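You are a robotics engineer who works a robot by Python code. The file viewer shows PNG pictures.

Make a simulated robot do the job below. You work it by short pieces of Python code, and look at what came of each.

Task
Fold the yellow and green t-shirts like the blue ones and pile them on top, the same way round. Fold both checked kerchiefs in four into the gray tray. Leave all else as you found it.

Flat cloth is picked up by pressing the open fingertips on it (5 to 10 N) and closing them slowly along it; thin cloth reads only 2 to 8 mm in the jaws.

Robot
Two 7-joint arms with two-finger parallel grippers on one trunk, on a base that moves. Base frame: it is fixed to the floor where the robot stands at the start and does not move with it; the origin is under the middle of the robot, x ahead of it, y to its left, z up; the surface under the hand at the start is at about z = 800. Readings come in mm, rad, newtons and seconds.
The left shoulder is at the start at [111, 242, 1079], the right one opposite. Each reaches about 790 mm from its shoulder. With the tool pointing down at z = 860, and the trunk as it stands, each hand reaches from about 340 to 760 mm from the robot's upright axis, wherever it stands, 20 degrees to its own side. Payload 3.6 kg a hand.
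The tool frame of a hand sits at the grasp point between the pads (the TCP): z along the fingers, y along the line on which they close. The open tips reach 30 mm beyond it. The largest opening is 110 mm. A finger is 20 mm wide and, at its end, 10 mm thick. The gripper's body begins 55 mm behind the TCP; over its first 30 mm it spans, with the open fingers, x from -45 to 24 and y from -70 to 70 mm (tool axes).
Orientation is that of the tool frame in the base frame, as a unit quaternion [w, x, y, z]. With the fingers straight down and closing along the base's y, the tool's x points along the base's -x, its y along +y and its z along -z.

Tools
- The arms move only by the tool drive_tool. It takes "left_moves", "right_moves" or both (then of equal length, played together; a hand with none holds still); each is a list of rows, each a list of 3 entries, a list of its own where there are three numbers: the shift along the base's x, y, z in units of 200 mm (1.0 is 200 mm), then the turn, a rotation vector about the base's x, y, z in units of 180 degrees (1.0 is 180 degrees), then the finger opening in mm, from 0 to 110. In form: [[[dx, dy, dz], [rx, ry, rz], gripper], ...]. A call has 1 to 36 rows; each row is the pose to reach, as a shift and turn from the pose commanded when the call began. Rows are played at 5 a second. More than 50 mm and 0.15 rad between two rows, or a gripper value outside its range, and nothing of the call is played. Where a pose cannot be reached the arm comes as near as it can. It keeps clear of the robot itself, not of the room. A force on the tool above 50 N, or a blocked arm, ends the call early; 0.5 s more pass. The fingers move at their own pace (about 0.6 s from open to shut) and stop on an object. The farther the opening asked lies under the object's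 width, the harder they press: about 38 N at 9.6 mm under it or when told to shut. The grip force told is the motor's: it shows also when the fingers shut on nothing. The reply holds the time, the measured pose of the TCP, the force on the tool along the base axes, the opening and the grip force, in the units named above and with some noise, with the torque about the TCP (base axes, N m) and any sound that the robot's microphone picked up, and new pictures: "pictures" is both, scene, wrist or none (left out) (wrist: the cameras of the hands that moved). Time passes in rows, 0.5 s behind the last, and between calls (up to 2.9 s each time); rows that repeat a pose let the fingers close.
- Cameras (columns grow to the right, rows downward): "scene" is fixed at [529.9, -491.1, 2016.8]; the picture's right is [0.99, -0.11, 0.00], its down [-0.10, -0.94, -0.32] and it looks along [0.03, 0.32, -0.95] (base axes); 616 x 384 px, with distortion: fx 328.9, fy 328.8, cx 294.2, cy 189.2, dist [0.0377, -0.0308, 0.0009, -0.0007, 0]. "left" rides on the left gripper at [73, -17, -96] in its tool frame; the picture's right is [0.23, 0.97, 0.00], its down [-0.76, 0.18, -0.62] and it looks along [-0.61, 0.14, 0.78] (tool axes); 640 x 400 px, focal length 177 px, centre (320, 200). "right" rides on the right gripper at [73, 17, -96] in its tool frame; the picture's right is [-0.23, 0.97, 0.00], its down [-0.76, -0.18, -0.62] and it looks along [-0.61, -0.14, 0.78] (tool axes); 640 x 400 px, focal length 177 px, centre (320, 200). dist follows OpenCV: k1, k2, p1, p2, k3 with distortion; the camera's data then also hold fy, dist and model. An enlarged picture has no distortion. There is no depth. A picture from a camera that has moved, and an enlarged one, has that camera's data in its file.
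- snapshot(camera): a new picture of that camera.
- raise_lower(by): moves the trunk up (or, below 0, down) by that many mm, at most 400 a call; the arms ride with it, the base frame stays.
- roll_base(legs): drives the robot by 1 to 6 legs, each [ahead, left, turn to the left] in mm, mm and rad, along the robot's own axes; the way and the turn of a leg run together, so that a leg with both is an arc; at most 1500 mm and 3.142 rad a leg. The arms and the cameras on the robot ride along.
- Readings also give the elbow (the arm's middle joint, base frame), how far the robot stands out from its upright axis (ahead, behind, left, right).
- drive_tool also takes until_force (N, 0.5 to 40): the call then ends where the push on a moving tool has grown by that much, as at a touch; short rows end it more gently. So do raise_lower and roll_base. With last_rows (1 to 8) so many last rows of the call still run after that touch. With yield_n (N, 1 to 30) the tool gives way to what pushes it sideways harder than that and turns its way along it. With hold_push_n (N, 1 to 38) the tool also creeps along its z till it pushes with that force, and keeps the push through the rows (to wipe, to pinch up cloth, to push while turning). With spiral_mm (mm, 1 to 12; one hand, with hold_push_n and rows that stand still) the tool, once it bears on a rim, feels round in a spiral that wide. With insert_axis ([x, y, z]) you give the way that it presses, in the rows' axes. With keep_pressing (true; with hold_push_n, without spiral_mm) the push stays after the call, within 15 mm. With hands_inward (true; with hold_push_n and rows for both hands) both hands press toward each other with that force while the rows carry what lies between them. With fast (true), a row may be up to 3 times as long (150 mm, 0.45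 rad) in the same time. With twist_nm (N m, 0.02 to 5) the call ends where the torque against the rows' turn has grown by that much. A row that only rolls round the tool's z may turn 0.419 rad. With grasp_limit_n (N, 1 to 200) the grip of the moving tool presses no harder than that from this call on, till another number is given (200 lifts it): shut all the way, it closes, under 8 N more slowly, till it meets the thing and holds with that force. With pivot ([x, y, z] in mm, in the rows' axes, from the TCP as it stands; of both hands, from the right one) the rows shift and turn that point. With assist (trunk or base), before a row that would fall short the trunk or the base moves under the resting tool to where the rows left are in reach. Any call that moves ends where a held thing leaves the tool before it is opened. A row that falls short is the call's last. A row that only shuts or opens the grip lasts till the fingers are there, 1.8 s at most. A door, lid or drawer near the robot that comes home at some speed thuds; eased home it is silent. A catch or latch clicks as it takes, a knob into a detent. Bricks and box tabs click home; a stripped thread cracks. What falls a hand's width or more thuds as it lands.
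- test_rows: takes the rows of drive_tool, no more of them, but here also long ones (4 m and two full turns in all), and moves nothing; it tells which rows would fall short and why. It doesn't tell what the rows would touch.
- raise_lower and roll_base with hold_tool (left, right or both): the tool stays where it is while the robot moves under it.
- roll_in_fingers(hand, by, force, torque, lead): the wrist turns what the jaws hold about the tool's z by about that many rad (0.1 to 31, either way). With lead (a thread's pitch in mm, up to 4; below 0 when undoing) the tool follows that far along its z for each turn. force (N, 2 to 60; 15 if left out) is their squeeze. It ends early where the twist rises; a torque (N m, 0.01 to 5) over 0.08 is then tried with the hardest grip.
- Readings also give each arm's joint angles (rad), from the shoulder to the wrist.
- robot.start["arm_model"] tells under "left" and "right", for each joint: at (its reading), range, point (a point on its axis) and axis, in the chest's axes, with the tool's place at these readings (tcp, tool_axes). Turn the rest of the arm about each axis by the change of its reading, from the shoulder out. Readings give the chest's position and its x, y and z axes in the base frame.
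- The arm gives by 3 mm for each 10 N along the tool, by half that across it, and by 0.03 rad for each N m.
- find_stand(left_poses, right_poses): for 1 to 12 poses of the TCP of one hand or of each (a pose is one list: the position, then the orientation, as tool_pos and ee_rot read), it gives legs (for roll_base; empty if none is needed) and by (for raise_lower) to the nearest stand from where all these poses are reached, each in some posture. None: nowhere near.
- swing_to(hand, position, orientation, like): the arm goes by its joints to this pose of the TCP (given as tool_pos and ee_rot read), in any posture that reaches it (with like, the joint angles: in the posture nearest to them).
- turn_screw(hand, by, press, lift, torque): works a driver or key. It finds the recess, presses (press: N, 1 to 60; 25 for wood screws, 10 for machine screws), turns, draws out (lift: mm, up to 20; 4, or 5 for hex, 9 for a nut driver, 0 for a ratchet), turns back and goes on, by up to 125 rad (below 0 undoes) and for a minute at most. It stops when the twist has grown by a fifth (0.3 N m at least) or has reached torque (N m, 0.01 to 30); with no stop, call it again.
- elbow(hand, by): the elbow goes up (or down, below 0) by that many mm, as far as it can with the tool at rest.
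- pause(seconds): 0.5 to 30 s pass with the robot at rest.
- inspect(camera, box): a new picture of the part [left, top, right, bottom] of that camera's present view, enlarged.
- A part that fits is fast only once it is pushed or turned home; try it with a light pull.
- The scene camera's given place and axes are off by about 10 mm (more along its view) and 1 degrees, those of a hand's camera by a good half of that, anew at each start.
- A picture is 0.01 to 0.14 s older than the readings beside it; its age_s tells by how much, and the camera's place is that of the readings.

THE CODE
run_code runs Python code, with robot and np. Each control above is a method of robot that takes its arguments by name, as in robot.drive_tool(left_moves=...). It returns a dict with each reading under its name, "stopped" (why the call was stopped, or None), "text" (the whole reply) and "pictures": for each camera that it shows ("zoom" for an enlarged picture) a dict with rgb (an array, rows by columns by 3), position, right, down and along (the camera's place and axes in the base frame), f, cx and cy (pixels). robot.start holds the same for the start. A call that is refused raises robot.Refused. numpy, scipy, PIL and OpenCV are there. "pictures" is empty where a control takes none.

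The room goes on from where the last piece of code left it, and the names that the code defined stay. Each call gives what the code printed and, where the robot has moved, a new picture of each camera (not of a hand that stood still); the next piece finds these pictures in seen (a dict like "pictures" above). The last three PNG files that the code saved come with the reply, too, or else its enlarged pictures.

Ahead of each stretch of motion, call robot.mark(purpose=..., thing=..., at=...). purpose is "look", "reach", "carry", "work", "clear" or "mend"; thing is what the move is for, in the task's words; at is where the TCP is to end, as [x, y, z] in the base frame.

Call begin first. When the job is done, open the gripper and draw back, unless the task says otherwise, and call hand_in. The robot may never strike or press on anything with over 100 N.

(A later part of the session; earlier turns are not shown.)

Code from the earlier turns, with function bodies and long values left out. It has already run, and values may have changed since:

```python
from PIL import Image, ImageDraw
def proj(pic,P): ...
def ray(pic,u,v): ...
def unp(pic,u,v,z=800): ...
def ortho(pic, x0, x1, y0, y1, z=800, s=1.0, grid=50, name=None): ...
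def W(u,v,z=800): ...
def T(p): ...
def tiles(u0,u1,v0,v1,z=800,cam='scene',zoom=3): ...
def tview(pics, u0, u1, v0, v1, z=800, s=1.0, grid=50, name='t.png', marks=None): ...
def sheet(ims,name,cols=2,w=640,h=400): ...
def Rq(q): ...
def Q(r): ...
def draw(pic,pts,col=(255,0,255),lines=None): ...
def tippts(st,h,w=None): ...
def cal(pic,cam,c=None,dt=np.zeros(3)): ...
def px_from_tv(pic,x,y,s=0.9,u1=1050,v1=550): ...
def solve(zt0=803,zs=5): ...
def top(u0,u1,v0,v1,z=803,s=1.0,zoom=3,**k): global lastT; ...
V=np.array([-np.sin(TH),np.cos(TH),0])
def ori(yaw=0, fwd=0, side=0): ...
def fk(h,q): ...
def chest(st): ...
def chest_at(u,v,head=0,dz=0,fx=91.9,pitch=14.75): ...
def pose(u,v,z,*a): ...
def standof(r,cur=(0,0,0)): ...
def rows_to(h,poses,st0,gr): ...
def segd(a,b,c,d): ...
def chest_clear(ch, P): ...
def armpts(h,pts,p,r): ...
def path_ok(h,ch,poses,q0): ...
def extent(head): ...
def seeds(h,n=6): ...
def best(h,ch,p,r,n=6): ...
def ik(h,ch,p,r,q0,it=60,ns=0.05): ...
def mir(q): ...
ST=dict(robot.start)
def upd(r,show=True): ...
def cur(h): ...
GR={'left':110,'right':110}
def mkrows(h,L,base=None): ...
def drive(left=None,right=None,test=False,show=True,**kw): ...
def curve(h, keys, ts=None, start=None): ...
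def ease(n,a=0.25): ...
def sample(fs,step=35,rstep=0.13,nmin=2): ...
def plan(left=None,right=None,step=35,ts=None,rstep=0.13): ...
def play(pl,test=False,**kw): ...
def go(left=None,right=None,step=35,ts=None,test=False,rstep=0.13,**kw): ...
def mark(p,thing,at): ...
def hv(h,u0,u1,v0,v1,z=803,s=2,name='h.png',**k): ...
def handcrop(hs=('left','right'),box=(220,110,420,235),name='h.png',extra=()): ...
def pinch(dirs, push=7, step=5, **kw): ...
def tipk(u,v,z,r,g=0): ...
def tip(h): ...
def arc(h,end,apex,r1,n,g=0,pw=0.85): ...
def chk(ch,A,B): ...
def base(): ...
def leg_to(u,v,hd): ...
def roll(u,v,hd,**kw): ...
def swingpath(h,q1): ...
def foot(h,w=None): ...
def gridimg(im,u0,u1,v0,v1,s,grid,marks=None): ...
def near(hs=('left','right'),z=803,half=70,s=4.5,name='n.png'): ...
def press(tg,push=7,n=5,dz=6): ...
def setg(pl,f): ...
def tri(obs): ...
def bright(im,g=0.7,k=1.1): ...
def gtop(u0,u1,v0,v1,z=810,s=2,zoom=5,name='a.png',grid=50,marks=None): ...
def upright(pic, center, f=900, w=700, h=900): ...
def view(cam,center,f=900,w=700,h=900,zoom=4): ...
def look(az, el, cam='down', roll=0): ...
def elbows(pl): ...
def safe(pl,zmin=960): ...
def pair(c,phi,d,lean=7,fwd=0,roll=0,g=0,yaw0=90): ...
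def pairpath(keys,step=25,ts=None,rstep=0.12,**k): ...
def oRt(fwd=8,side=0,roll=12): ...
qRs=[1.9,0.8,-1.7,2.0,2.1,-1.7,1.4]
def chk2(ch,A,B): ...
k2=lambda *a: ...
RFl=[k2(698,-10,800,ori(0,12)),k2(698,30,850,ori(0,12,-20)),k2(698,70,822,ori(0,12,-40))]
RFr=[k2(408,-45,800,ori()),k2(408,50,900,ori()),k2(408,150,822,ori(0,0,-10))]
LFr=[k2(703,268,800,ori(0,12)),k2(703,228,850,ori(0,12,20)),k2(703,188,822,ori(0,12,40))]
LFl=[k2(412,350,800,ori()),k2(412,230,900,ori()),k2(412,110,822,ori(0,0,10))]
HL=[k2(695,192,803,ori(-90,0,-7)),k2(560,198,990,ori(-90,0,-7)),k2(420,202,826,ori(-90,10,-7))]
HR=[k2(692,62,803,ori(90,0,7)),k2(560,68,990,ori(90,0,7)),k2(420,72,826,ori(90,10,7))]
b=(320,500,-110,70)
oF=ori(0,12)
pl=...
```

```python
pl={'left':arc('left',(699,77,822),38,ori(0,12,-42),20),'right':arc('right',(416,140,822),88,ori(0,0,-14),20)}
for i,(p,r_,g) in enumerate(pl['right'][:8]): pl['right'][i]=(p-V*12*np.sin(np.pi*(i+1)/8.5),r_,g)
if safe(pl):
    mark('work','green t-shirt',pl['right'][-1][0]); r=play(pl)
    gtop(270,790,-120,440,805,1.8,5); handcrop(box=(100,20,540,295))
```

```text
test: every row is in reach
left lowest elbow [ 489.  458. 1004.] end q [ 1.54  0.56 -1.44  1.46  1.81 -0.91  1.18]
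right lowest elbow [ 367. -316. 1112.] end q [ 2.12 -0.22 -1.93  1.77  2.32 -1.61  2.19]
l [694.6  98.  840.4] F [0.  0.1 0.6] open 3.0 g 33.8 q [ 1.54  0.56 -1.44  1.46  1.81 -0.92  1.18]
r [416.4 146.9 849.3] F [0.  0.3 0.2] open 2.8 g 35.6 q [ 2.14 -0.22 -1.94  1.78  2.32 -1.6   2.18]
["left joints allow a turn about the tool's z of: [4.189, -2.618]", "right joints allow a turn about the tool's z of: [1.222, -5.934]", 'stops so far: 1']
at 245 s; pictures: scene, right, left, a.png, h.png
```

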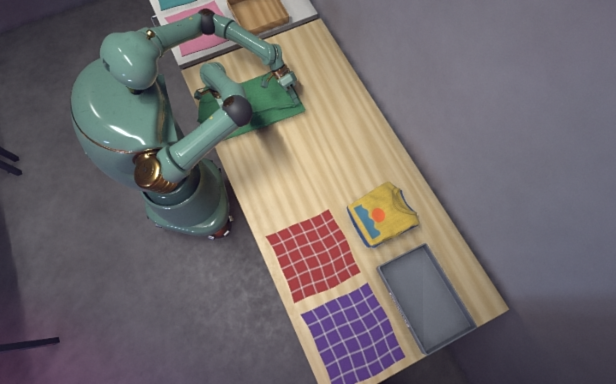

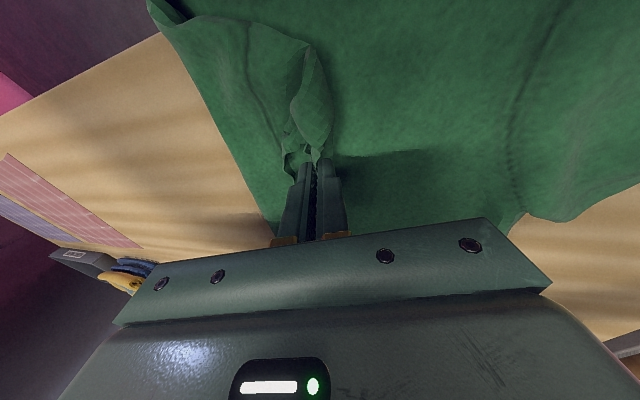

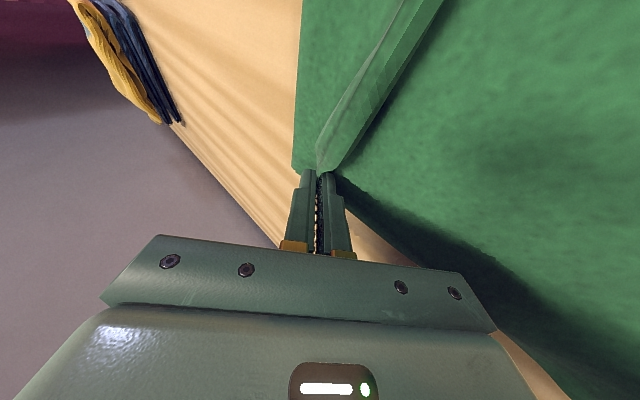

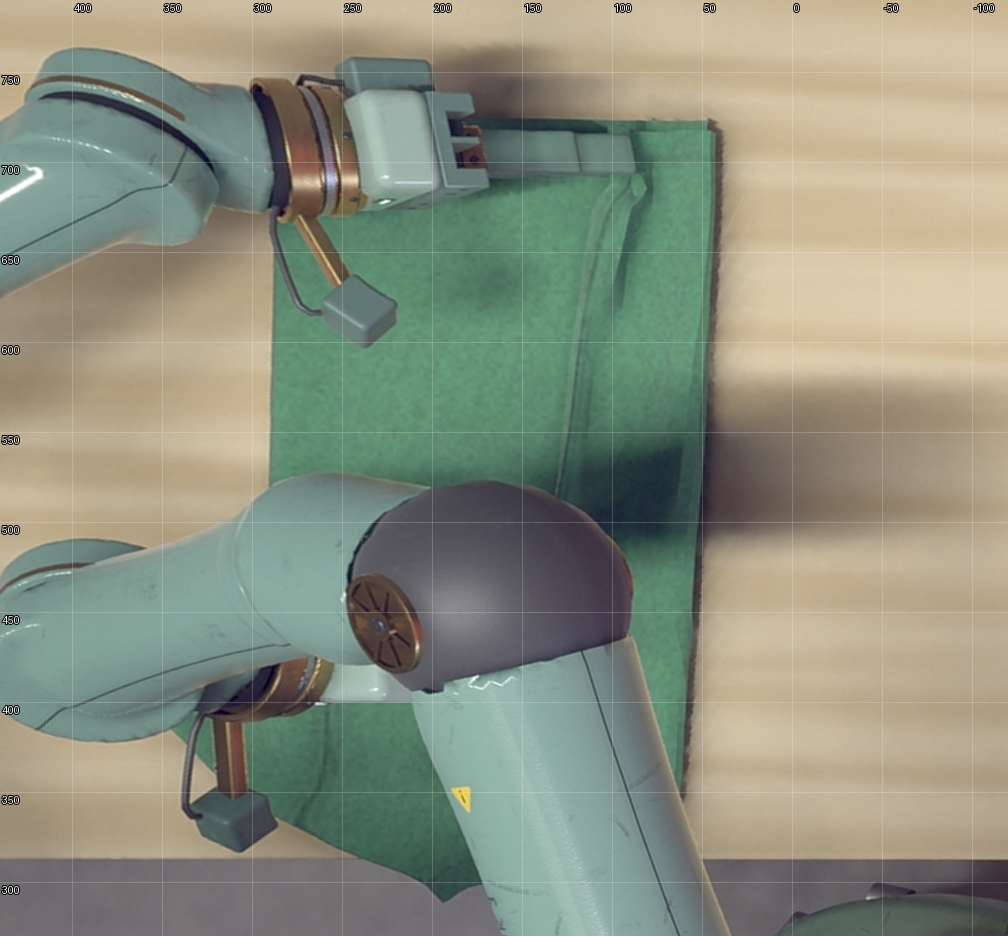

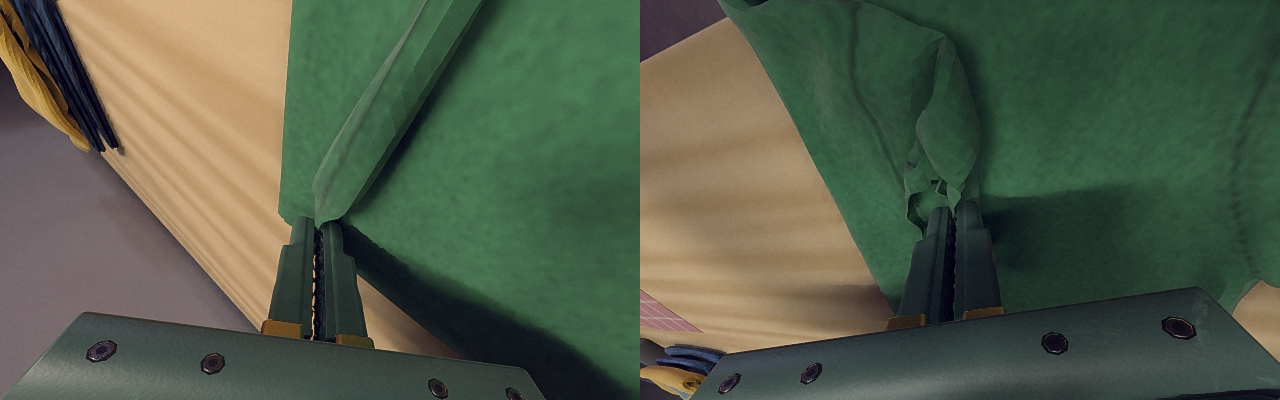

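```python
pl=plan(left=[tipk(699,82,824,ori(0,12,-40),20),tipk(697,112,826,ori(0,12,-25),28),tipk(680,135,880,ori(0,10,-10),28),tipk(570,260,940,ori(0,0,0),28)],
        right=[tipk(416,143,823,ori(0,0,-12),20),tipk(416,160,830,ori(0,0,-4),28),tipk(420,140,885,ori(0,0,0),28),tipk(470,-60,940,ori(0,0,0),28)],ts=[.15,.33,.55,1],step=32)
if safe(pl):
    mark('clear','green t-shirt',pl['right'][-1][0]); r=play(pl)
    gtop(270,790,-120,440,805,1.8,5)
    VR=view('right',W(400,120,815),f=1200,w=800,h=700,zoom=4); VL=view('left',W(690,90,810),f=1200,w=800,h=700,zoom=4); Image.fromarray(np.hstack([bright(VL,0.8,1.05),bright(VR,0.8,1.05)])).save('b.png')
```

```text
test: every row is in reach
left lowest elbow [ 491.  458. 1002.] end q [ 2.21  0.79 -1.79  1.93  2.43 -1.86  1.85]
right lowest elbow [ 432.  -91. 1153.] end q [ 2.26  0.65 -1.78  2.08  2.44 -1.76  1.76]
l [569.7 260.1 970.1] F [ 0.3 -0.4  0.3] open 27.2 g 0.0 q [ 2.21  0.8  -1.78  1.94  2.43 -1.86  1.86]
r [469.9 -60.8 970.2] F [-0.3 -0.2  0.3] open 27.8 g 0.1 q [ 2.25  0.65 -1.78  2.07  2.44 -1.76  1.76]
["left joints allow a turn about the tool's z of: [5.585, -1.571]", "right joints allow a turn about the tool's z of: [1.92, -5.585]", 'stops so far: 1']
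at 250 s; pictures: scene, right, left, a.png, b.png
```

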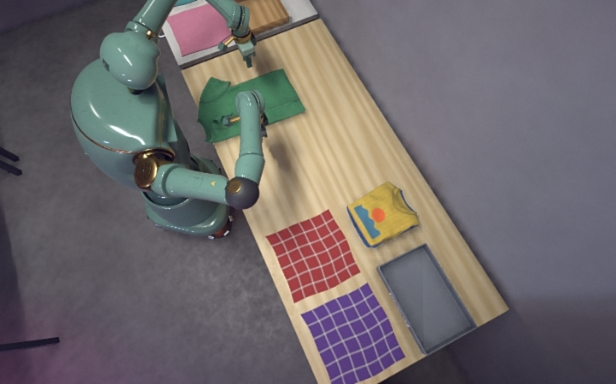

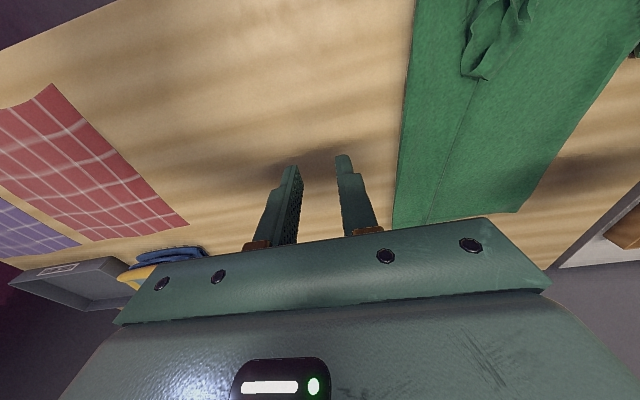

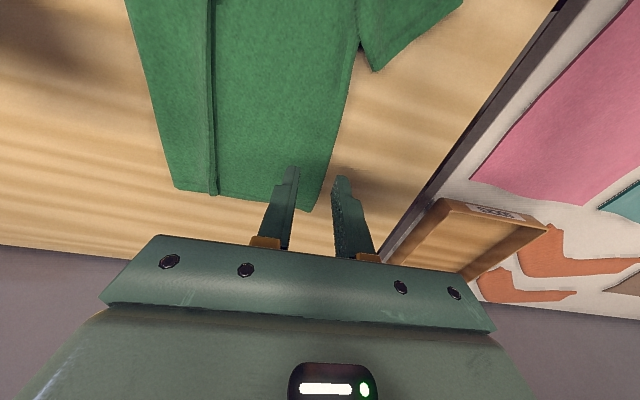

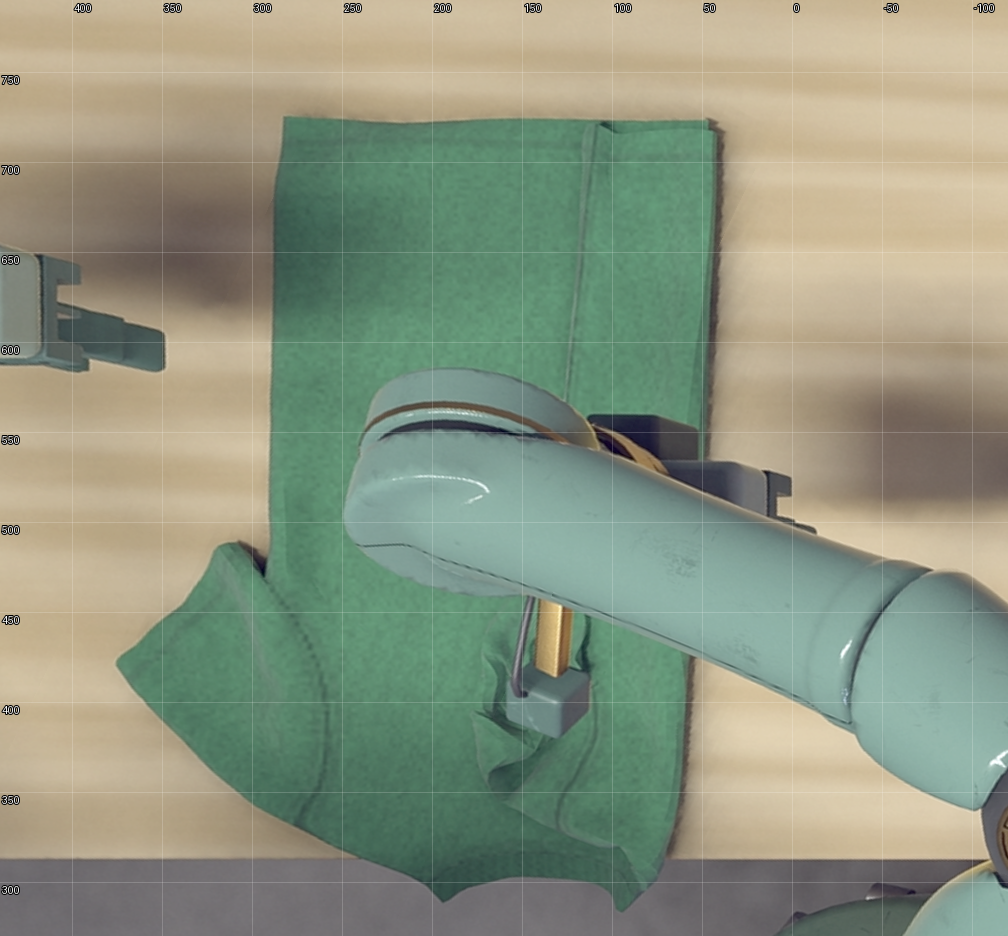

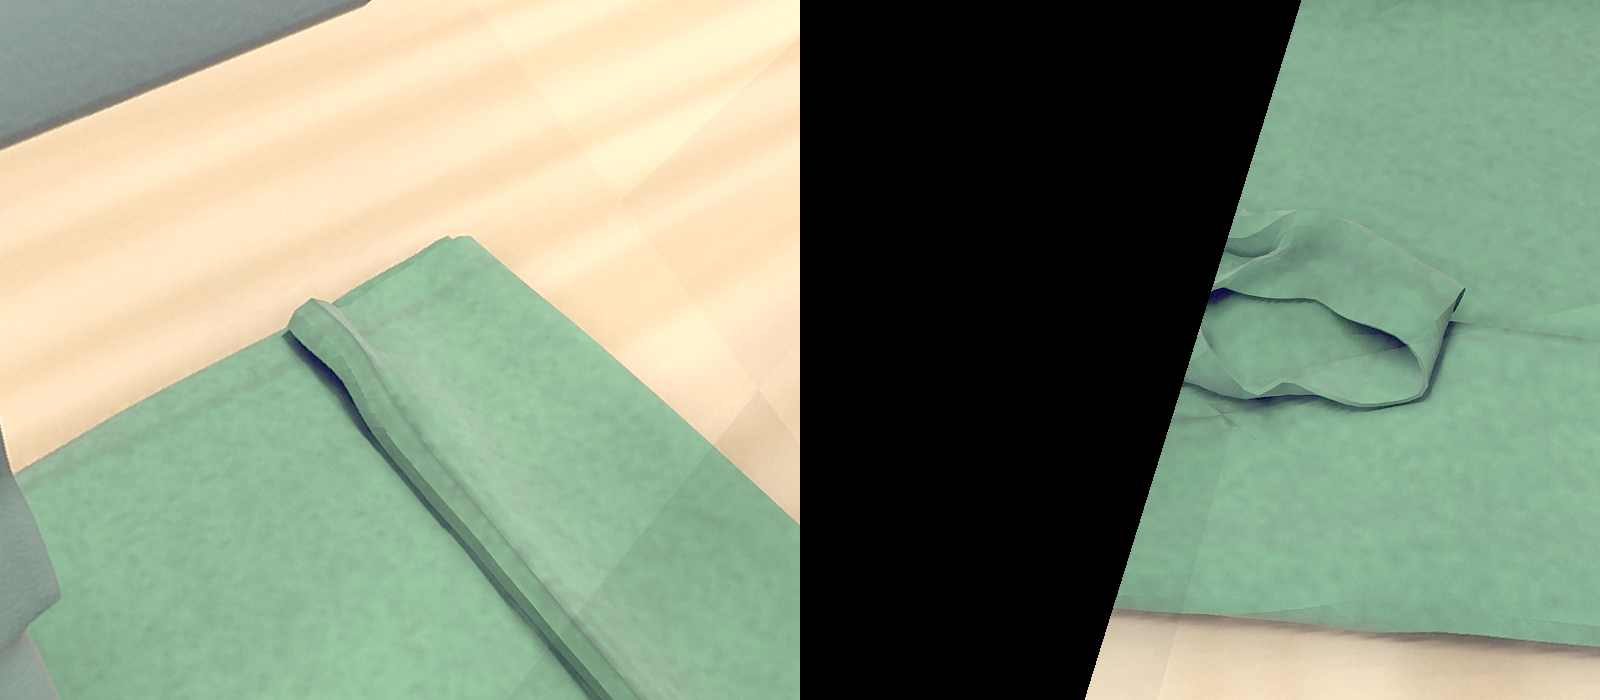

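```python
gtop(250,800,-50,450,z=805,s=2,zoom=5,name='a.png')
p=robot.snapshot(camera='scene')['pictures']['scene']
Image.fromarray(p['rgb']).resize((1232,768),Image.LANCZOS).save('b.png')
print(base(), tip('left'), tip('right'), GR)
```

```text
(np.float64(56.088945427126454), np.float64(138.81603005731301), np.float64(-8.987830144236757)) [569.772 260.02  940.1  ] [469.755 -60.83  940.201] {'left': 28.0, 'right': 28.0}
at 250 s; pictures: a.png, b.png
```

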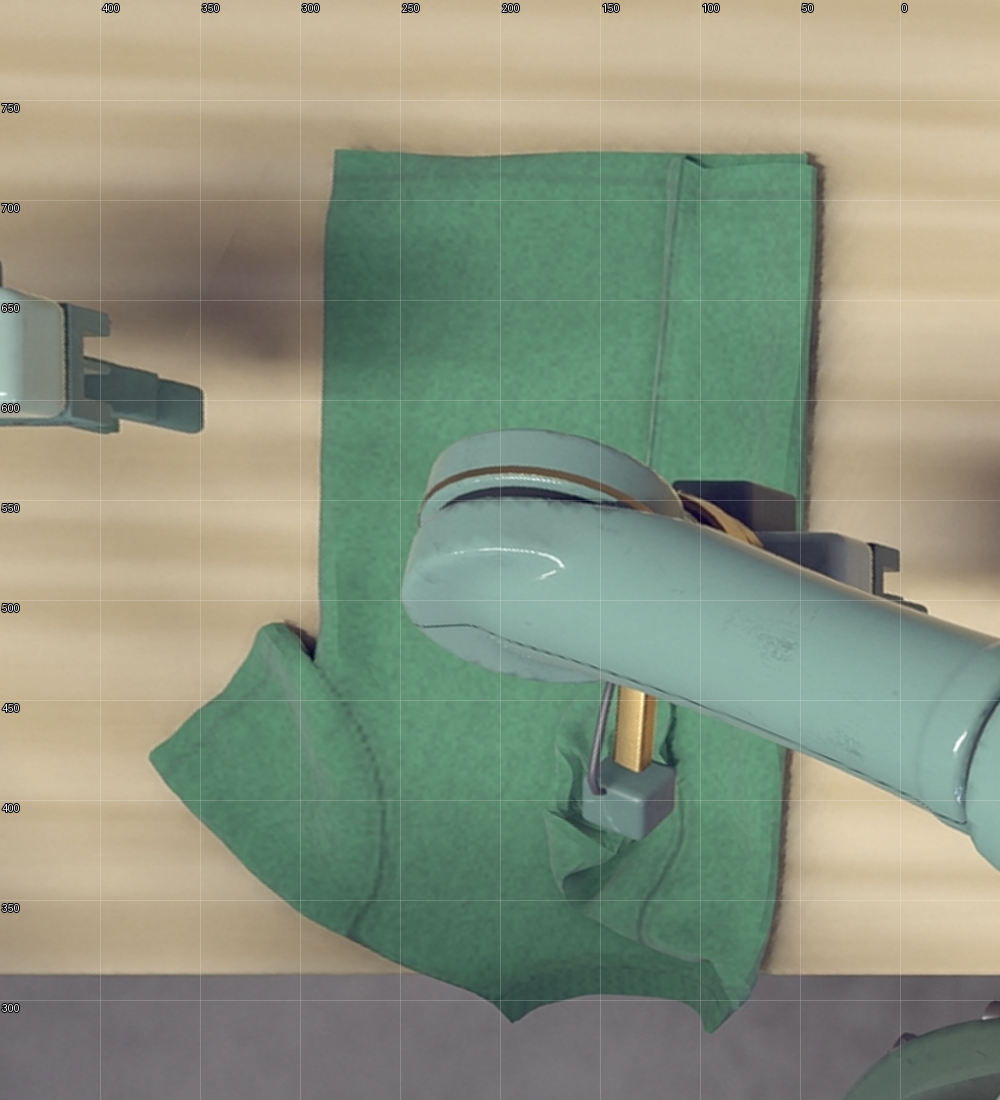

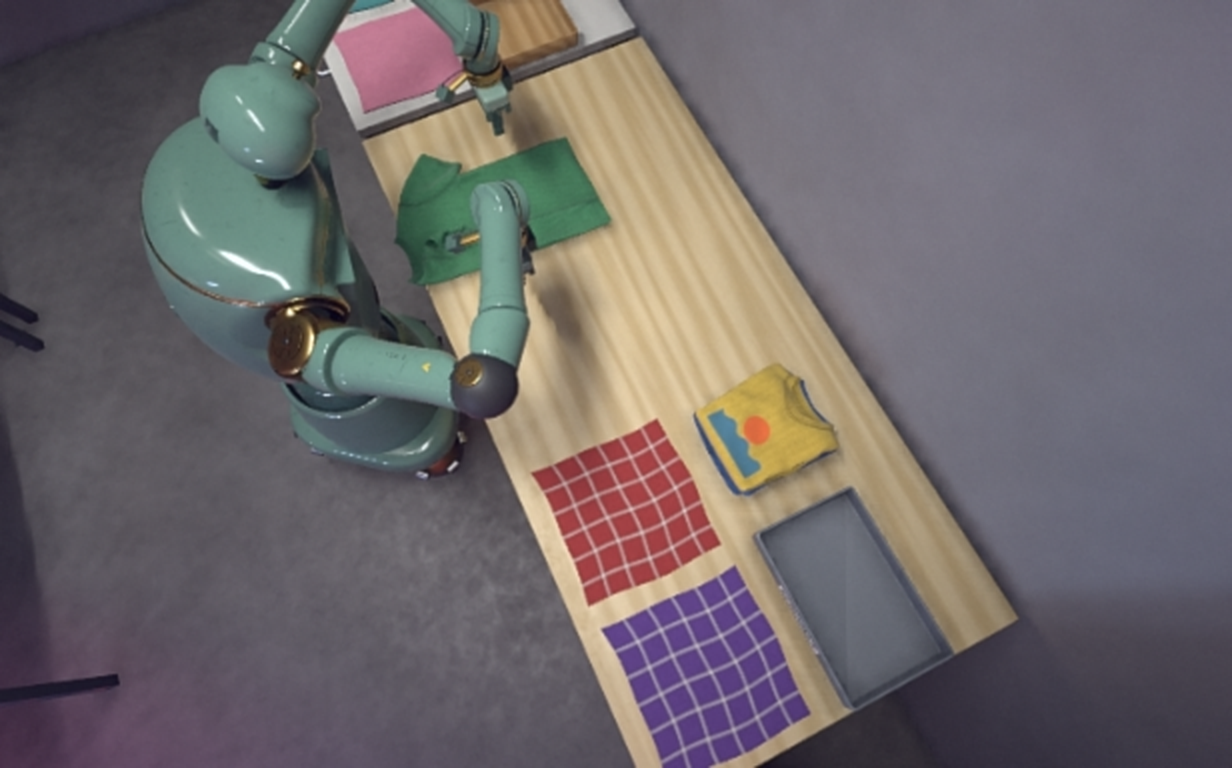

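```python
LF_L=[k2(420,358,800,ori(0,0,0)),k2(420,290,890,ori(0,0,4)),k2(420,200,900,ori(0,0,8)),k2(420,105,822,ori(0,0,12)),k2(420,80,880,ori(0,0,12))]
LF_R=[k2(706,269,800,ori(0,12,0)),k2(706,250,845,ori(0,12,12)),k2(706,210,850,ori(0,12,28)),k2(706,178,822,ori(0,12,42)),k2(706,150,870,ori(0,12,42))]
print('now',chk2(chest(ST),LF_L,LF_R))
for u in (52,60):
  for v in (125,139,160):
    print(u,v,[chk2(chest_at(u,v,hd),LF_L,LF_R) for hd in (-9,0,5,9,14)])
print(T(ST['chest position']))
```

```text
now  26,126 c 36 d166
52 125 [' 22,146 c 39 d162', '  0, 51 c 52 d189', '  0, 12 c 50 d204', '  0,  0 c 43 d210', '  0,  0 c 32 d216']
52 139 [' 22,130 c 40 d161', '  0, 36 c 52 d188', '  0,  2 c 49 d202', '  0,  0 c 41 d208', '  9,  0 c 29 d214']
52 160 [' 21,105 c 34 d160', '  0, 17 c 52 d186', '  0,  0 c 47 d198', '  0,  0 c 38 d205', ' 46,  0 c 30 d212']
60 125 [' 30,143 c 32 d169', '  0, 46 c 44 d195', '  0,  6 c 42 d207', '  0,  0 c 35 d213', '  0,  0 c 24 d219']
60 139 [' 30,126 c 33 d168', '  0, 30 c 44 d193', '  0,  0 c 41 d205', '  0,  0 c 33 d211', '  8,  0 c 21 d217']
60 160 [' 29,101 c 27 d166', '  0, 11 c 44 d191', '  0,  0 c 39 d202', '  0,  0 c 30 d208', ' 43,  0 c 22 d215']
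[ 147.149  125.08  1083.5  ]
at 250 s; pictures: none, as the robot has not moved
```

```python
def pp(keys):
    A=[];B=[]
    for k in keys:
        k=list(k)+[0]*(8-len(k)); d=pair(k[:3],k[3],k[4],k[5],k[6],k[7]); A.append(d['left'][:2]); B.append(d['right'][:2])
    return A,B
HF=pp([(712,128,805,0,65,7,0),(712,130,900,0,65,7,5),(700,132,975,0,65,7,10),(600,135,1000,0,65,7,10),(480,138,930,0,65,7,0),(400,140,840,0,65,7,-10)])
for u in (45,56,70):
  for v in (125,139,150):
    print(u,v,[(hd,chk2(chest_at(u,v,hd),*HF)) for hd in (0,4,7,9)])
```

```text
45 125 [(0, '  0,  0 c112 d137'), (4, '  0,  0 c107 d137'), (7, '305,  0 c 74 d137'), (9, '299,  0 c 73 d137')]
45 139 [(0, '  0,  0 c113 d137'), (4, '  0,  0 c107 d137'), (7, '302,  0 c 73 d137'), (9, ' 21,  0 c 96 d137')]
45 150 [(0, '  0,  0 c112 d137'), (4, '  1,  0 c106 d137'), (7, ' 27,  0 c 99 d137'), (9, ' 32,  0 c 94 d137')]
56 125 [(0, '  0,  0 c103 d137'), (4, '  0,  0 c 97 d137'), (7, '  0,  0 c 92 d137'), (9, ' 36,  0 c 84 d137')]
56 139 [(0, '  0,  0 c103 d137'), (4, '  0,  0 c 96 d137'), (7, '  1,  0 c 90 d137'), (9, ' 14,  0 c 85 d137')]
56 150 [(0, '  0,  0 c103 d137'), (4, '  0,  0 c 96 d137'), (7, '319,  0 c 72 d137'), (9, ' 58,  0 c 84 d137')]
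70 125 [(0, '  0,  0 c 90 d137'), (4, '  0,  0 c 84 d137'), (7, '  0,  0 c 78 d137'), (9, '  0,  0 c 74 d137')]
70 139 [(0, '  0,  0 c 90 d137'), (4, '  0,  0 c 83 d137'), (7, '  0,  0 c 76 d137'), (9, '  0,  0 c 72 d137')]
70 150 [(0, '  0,  0 c 90 d137'), (4, '  0,  0 c 82 d137'), (7, '  0,  0 c 75 d137'), (9, '  0,  0 c 70 d137')]
at 250 s; pictures: none, as the robot has not moved
```

```python
print([ (k,np.round(T(ST[k]))) for k in ST if 'elbow' in k])
mark('reach','green t-shirt',W(420,358,840))
r=roll(60,143,6.5)
print(r['stopped'],tip('left'),tip('right'))
gtop(250,800,-50,450,z=805,s=2,zoom=5,name='a.png')
```

```text
[('left_elbow', array([ 455.,  527., 1162.])), ('right_elbow', array([ 343., -319., 1183.]))]
l [522.8 396.7 969.7] F [ 0.2 -0.1  0.1] open 27.2 g 0.2 q [ 2.21  0.8  -1.78  1.94  2.43 -1.86  1.86]
r [512.9  61.2 969.4] F [-0.1 -0.5 -0.2] open 27.8 g 0.1 q [ 2.25  0.65 -1.78  2.07  2.44 -1.77  1.76]
['stops so far: 1']
base [ 58.9 144.7   6.8] chest [ 152.  154. 1084.]
None [522.858 396.685 939.7  ] [512.682  61.058 939.401]
at 251 s; pictures: scene, right, left, a.png
```

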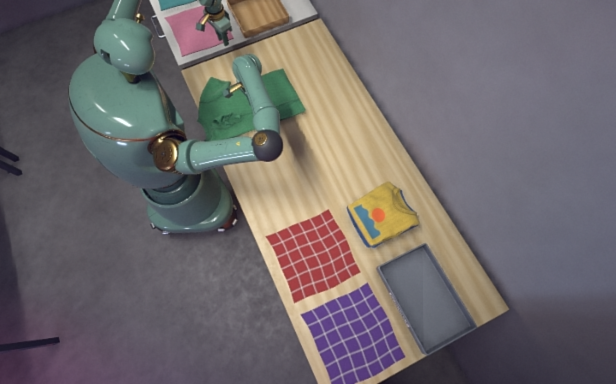

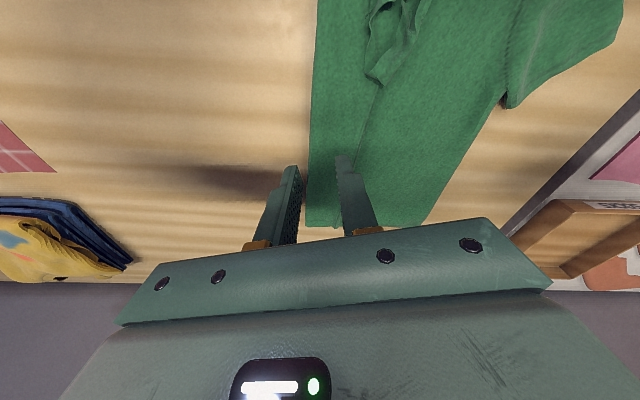

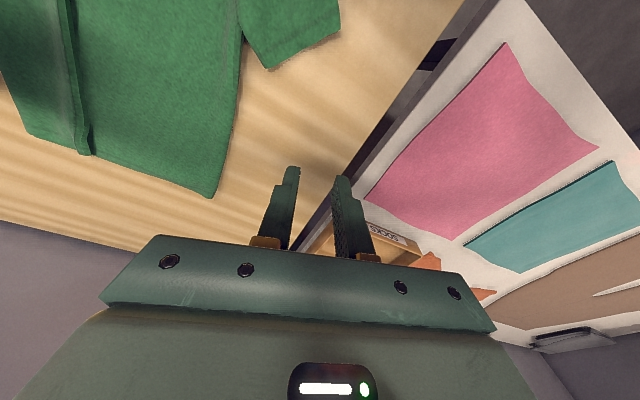

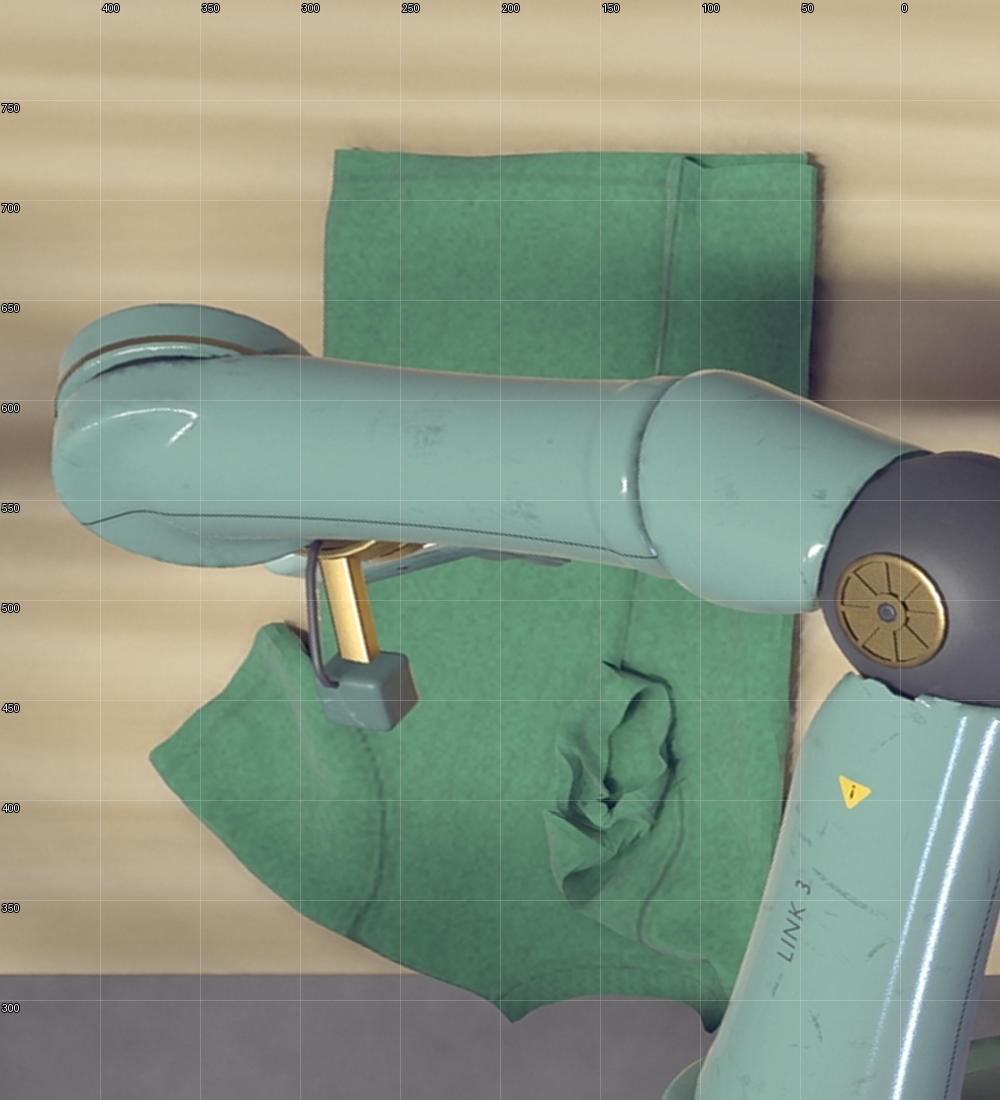

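```python
a=robot.inspect(camera='right',box=[300,0,480,120])['pictures']['zoom']
Image.fromarray(bright(a['rgb'],0.75,1.0)).resize((1080,720)).save('a.png')
pl_=cal(robot.snapshot(camera='left')['pictures']['left'],'left')
pr_=cal(robot.snapshot(camera='right')['pictures']['right'],'right')
b=(300,760,20,420)
sheet([gridimg(bright(tview([pl_],*b,804,1.5,name=None),0.75,1.0),*b,1.5,50,None),gridimg(bright(tview([pr_],*b,804,1.5,name=None),0.75,1.0),*b,1.5,50,None)],'b.png',w=600,h=690)
```

```text
at 251 s; pictures: a.png, b.png
```

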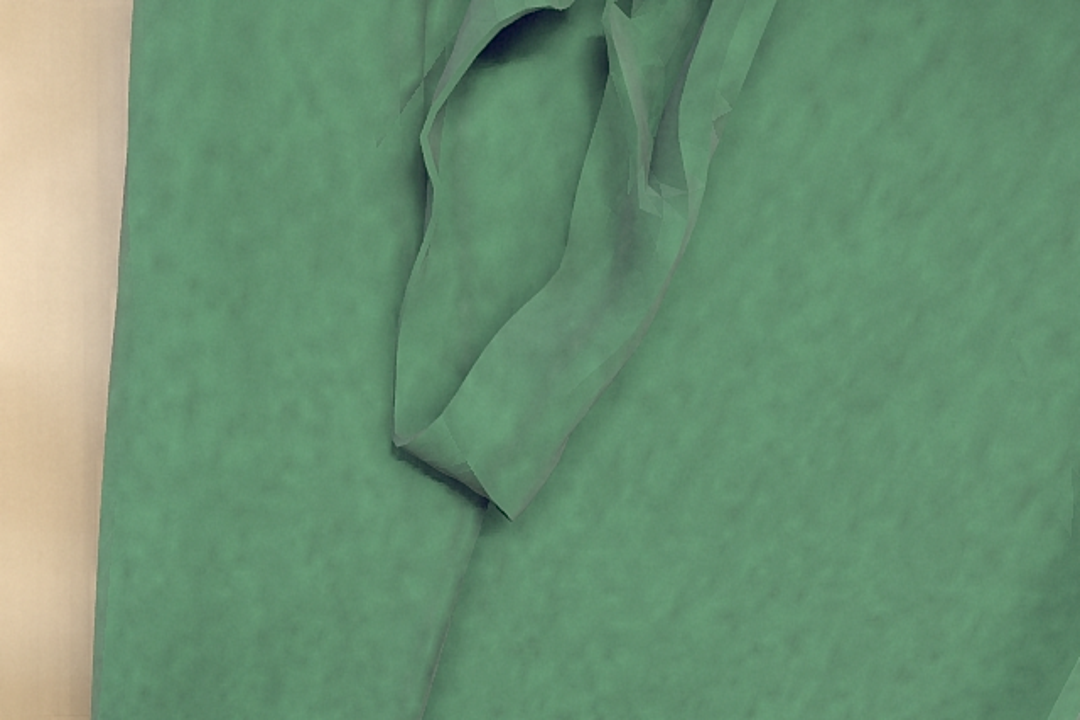

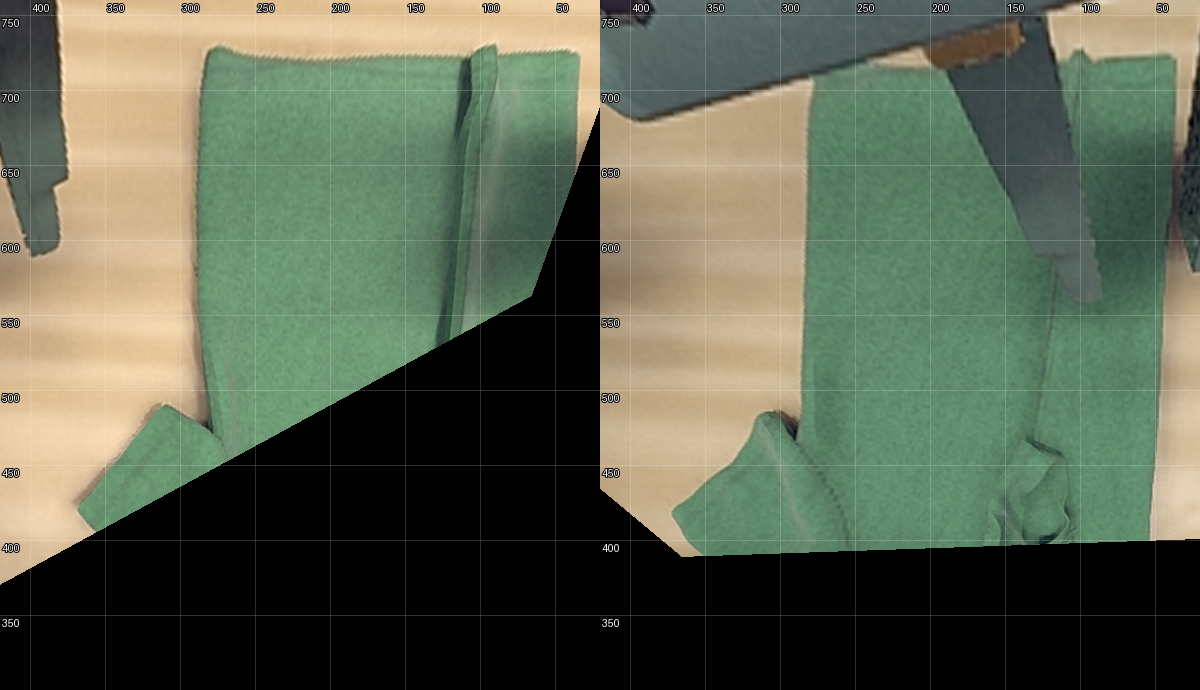

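```python
mark('reach','green t-shirt',W(420,355,852))
pl=plan(left=[tipk(450,365,880,ori(3,0,0),30),tipk(420,355,824,ori(0,0,0),30)],
        right=[tipk(660,220,885,ori(3,9,0),28),tipk(706,270,824,ori(0,12,0),28)],ts=[0.65,1],step=35)
if safe(pl):
    r=play(pl); near()
```

```text
test: every row is in reach
left lowest elbow [ 349.  631. 1098.] end q [ 1.94  0.82 -1.83  2.36  2.   -1.67  1.92]
right lowest elbow [ 485.   42. 1076.] end q [ 1.84 -0.21 -1.81  0.7   2.04 -1.57  1.51]
l [419.6 354.8 854.1] F [-0.1 -0.1  0.4] open 30.2 g 0.1 q [ 1.95  0.82 -1.84  2.36  2.   -1.66  1.92]
r [699.3 270.1 853.8] F [-0.2 -0.3  0.4] open 27.8 g 0.1 q [ 1.84 -0.21 -1.81  0.7   2.05 -1.58  1.51]
["left joints allow a turn about the tool's z of: [5.585, -1.222]", "right joints allow a turn about the tool's z of: [1.571, -4.538]", 'stops so far: 1']
at 254 s; pictures: scene, right, left, n.png
```

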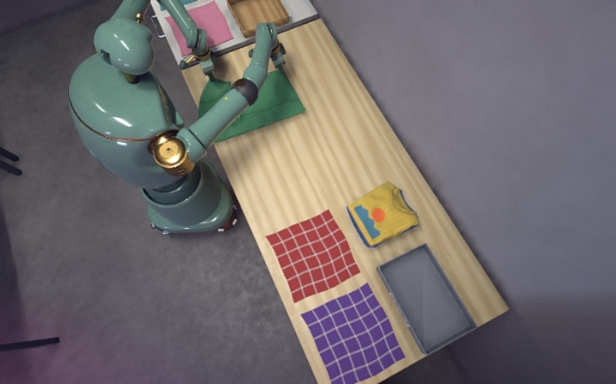

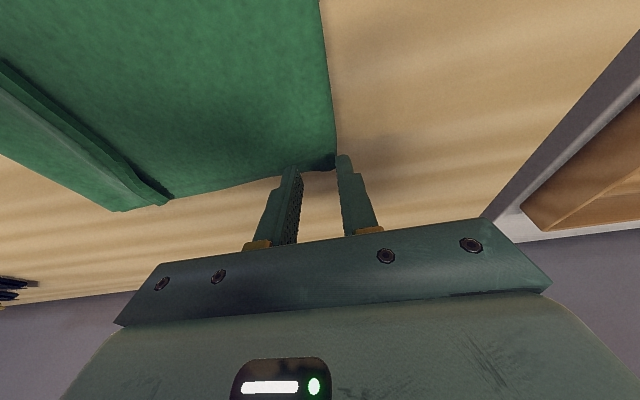

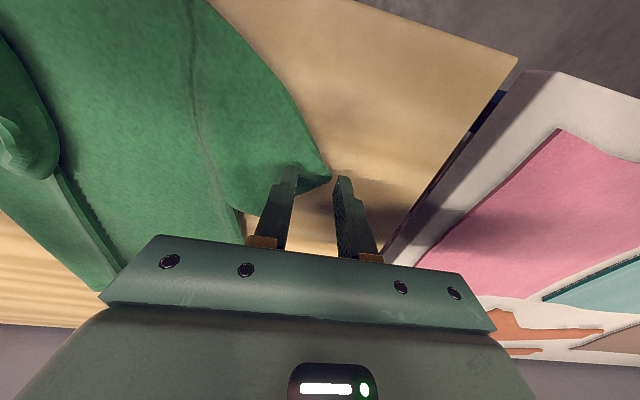

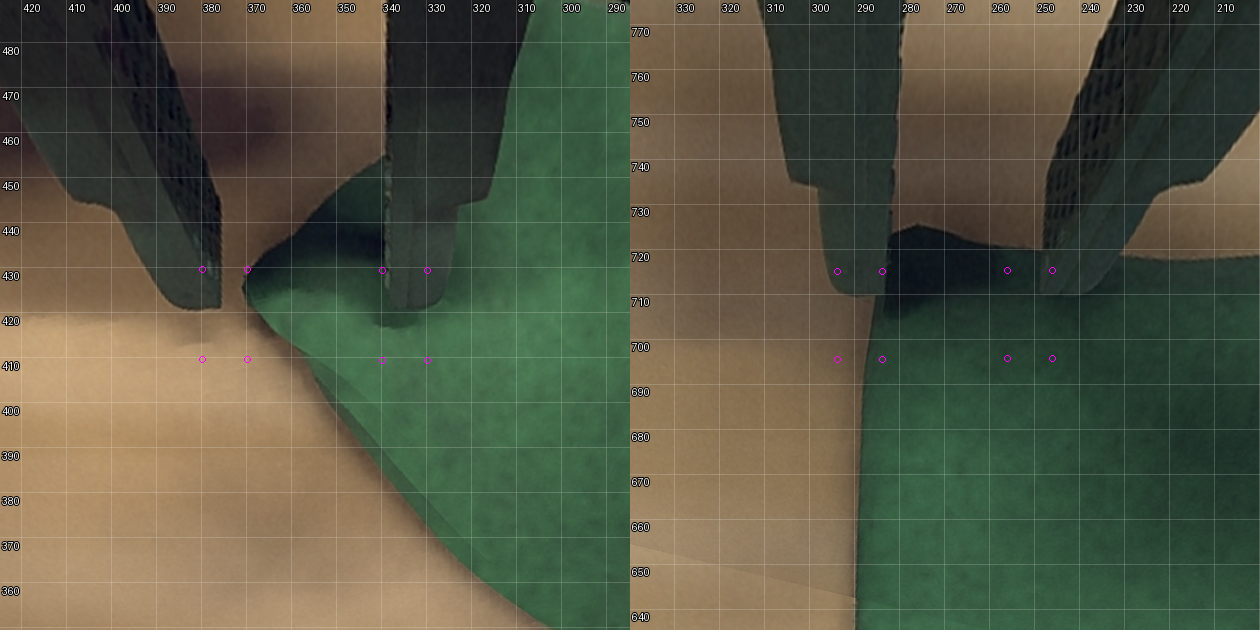

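```python
mark('reach','green t-shirt',W(420,356,831))
r=press({'left':(420,356,800,ori(0,0,0)),'right':(704,274,800,ori(0,12,0))})
print(tip('left'),tip('right'))
mark('work','green t-shirt',W(420,343,831))
r=pinch({'left':-V,'right':-V})
print(tip('left'),tip('right'))
handcrop()
```

```text
l [420.2 356.1 830.1] F [0.2 1.4 7.5] open 30.0 g 0.0 q [ 1.88  0.82 -1.86  2.35  1.91 -1.63  1.91]
r [699.3 273.6 830.1] F [-0.2 -0.7  7.6] open 27.8 g 0.8 q [ 1.79 -0.24 -1.82  0.65  2.   -1.53  1.49]
["left joints allow a turn about the tool's z of: [5.411, -1.222]", "right joints allow a turn about the tool's z of: [1.571, -4.538]", 'stops so far: 1']
[420.247 356.02  800.1  ] [705.646 273.704 800.771]
l [419.8 343.4 830.3] F [0.3 2.1 7.7] open 2.5 g 38.0 q [ 1.88  0.77 -1.86  2.34  1.91 -1.63  1.95]
r [698.4 262.6 830. ] F [-0.1  1.4  5.7] open 2.5 g 18.9 q [ 1.8  -0.18 -1.82  0.75  1.99 -1.52  1.53]
["left joints allow a turn about the tool's z of: [5.411, -1.047]", "right joints allow a turn about the tool's z of: [1.571, -4.538]", 'stops so far: 1']
[419.789 343.502 800.3  ] [704.839 262.634 800.694]
at 258 s; pictures: scene, right, left, h.png
```

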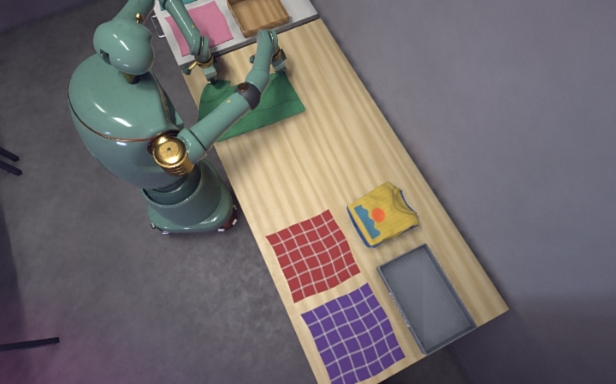

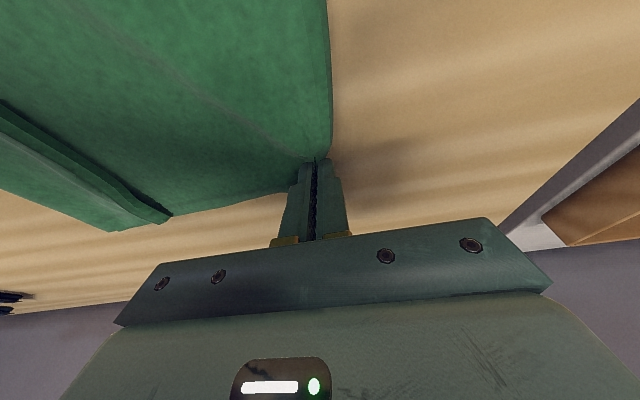

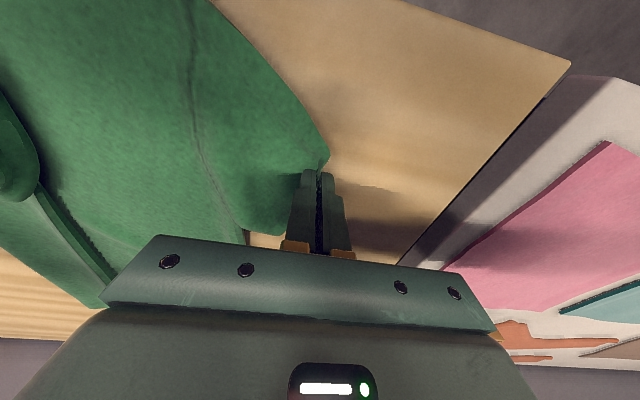

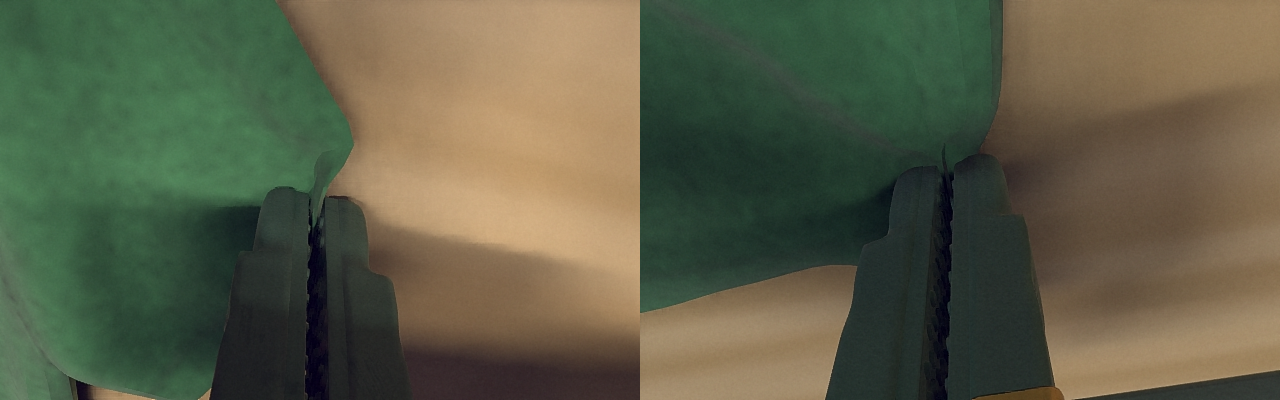

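```python
n=16
A=arc('left',(412,114,834),86,ori(0,0,12),n); B=arc('right',(702,173,822),38,ori(0,12,42),n)
pl={'left':A,'right':B}
if safe(pl):
    mark('work','green t-shirt',A[-1][0])
    r=play(pl)
    gtop(250,800,-50,450,z=805,s=2,zoom=5,name='a.png')
```

```text
test: every row is in reach
left lowest elbow [ 361.  620. 1093.] end q [ 2.09 -0.21 -1.86  1.77  2.33 -1.68  2.28]
right lowest elbow [ 481. -198. 1013.] end q [ 1.58  0.58 -1.5   1.46  1.9  -0.89  1.09]
l [411.7 107.3 861. ] F [-0.  -0.3 -0.1] open 2.2 g 37.9 q [ 2.09 -0.21 -1.86  1.77  2.32 -1.67  2.28]
r [697.4 151.5 841.4] F [-0.1 -0.2  0.5] open 2.5 g 19.1 q [ 1.56  0.58 -1.48  1.46  1.89 -0.9   1.1 ]
["left joints allow a turn about the tool's z of: [5.934, -1.047]", "right joints allow a turn about the tool's z of: [2.618, -4.189]", 'stops so far: 1']
at 261 s; pictures: scene, right, left, a.png
```

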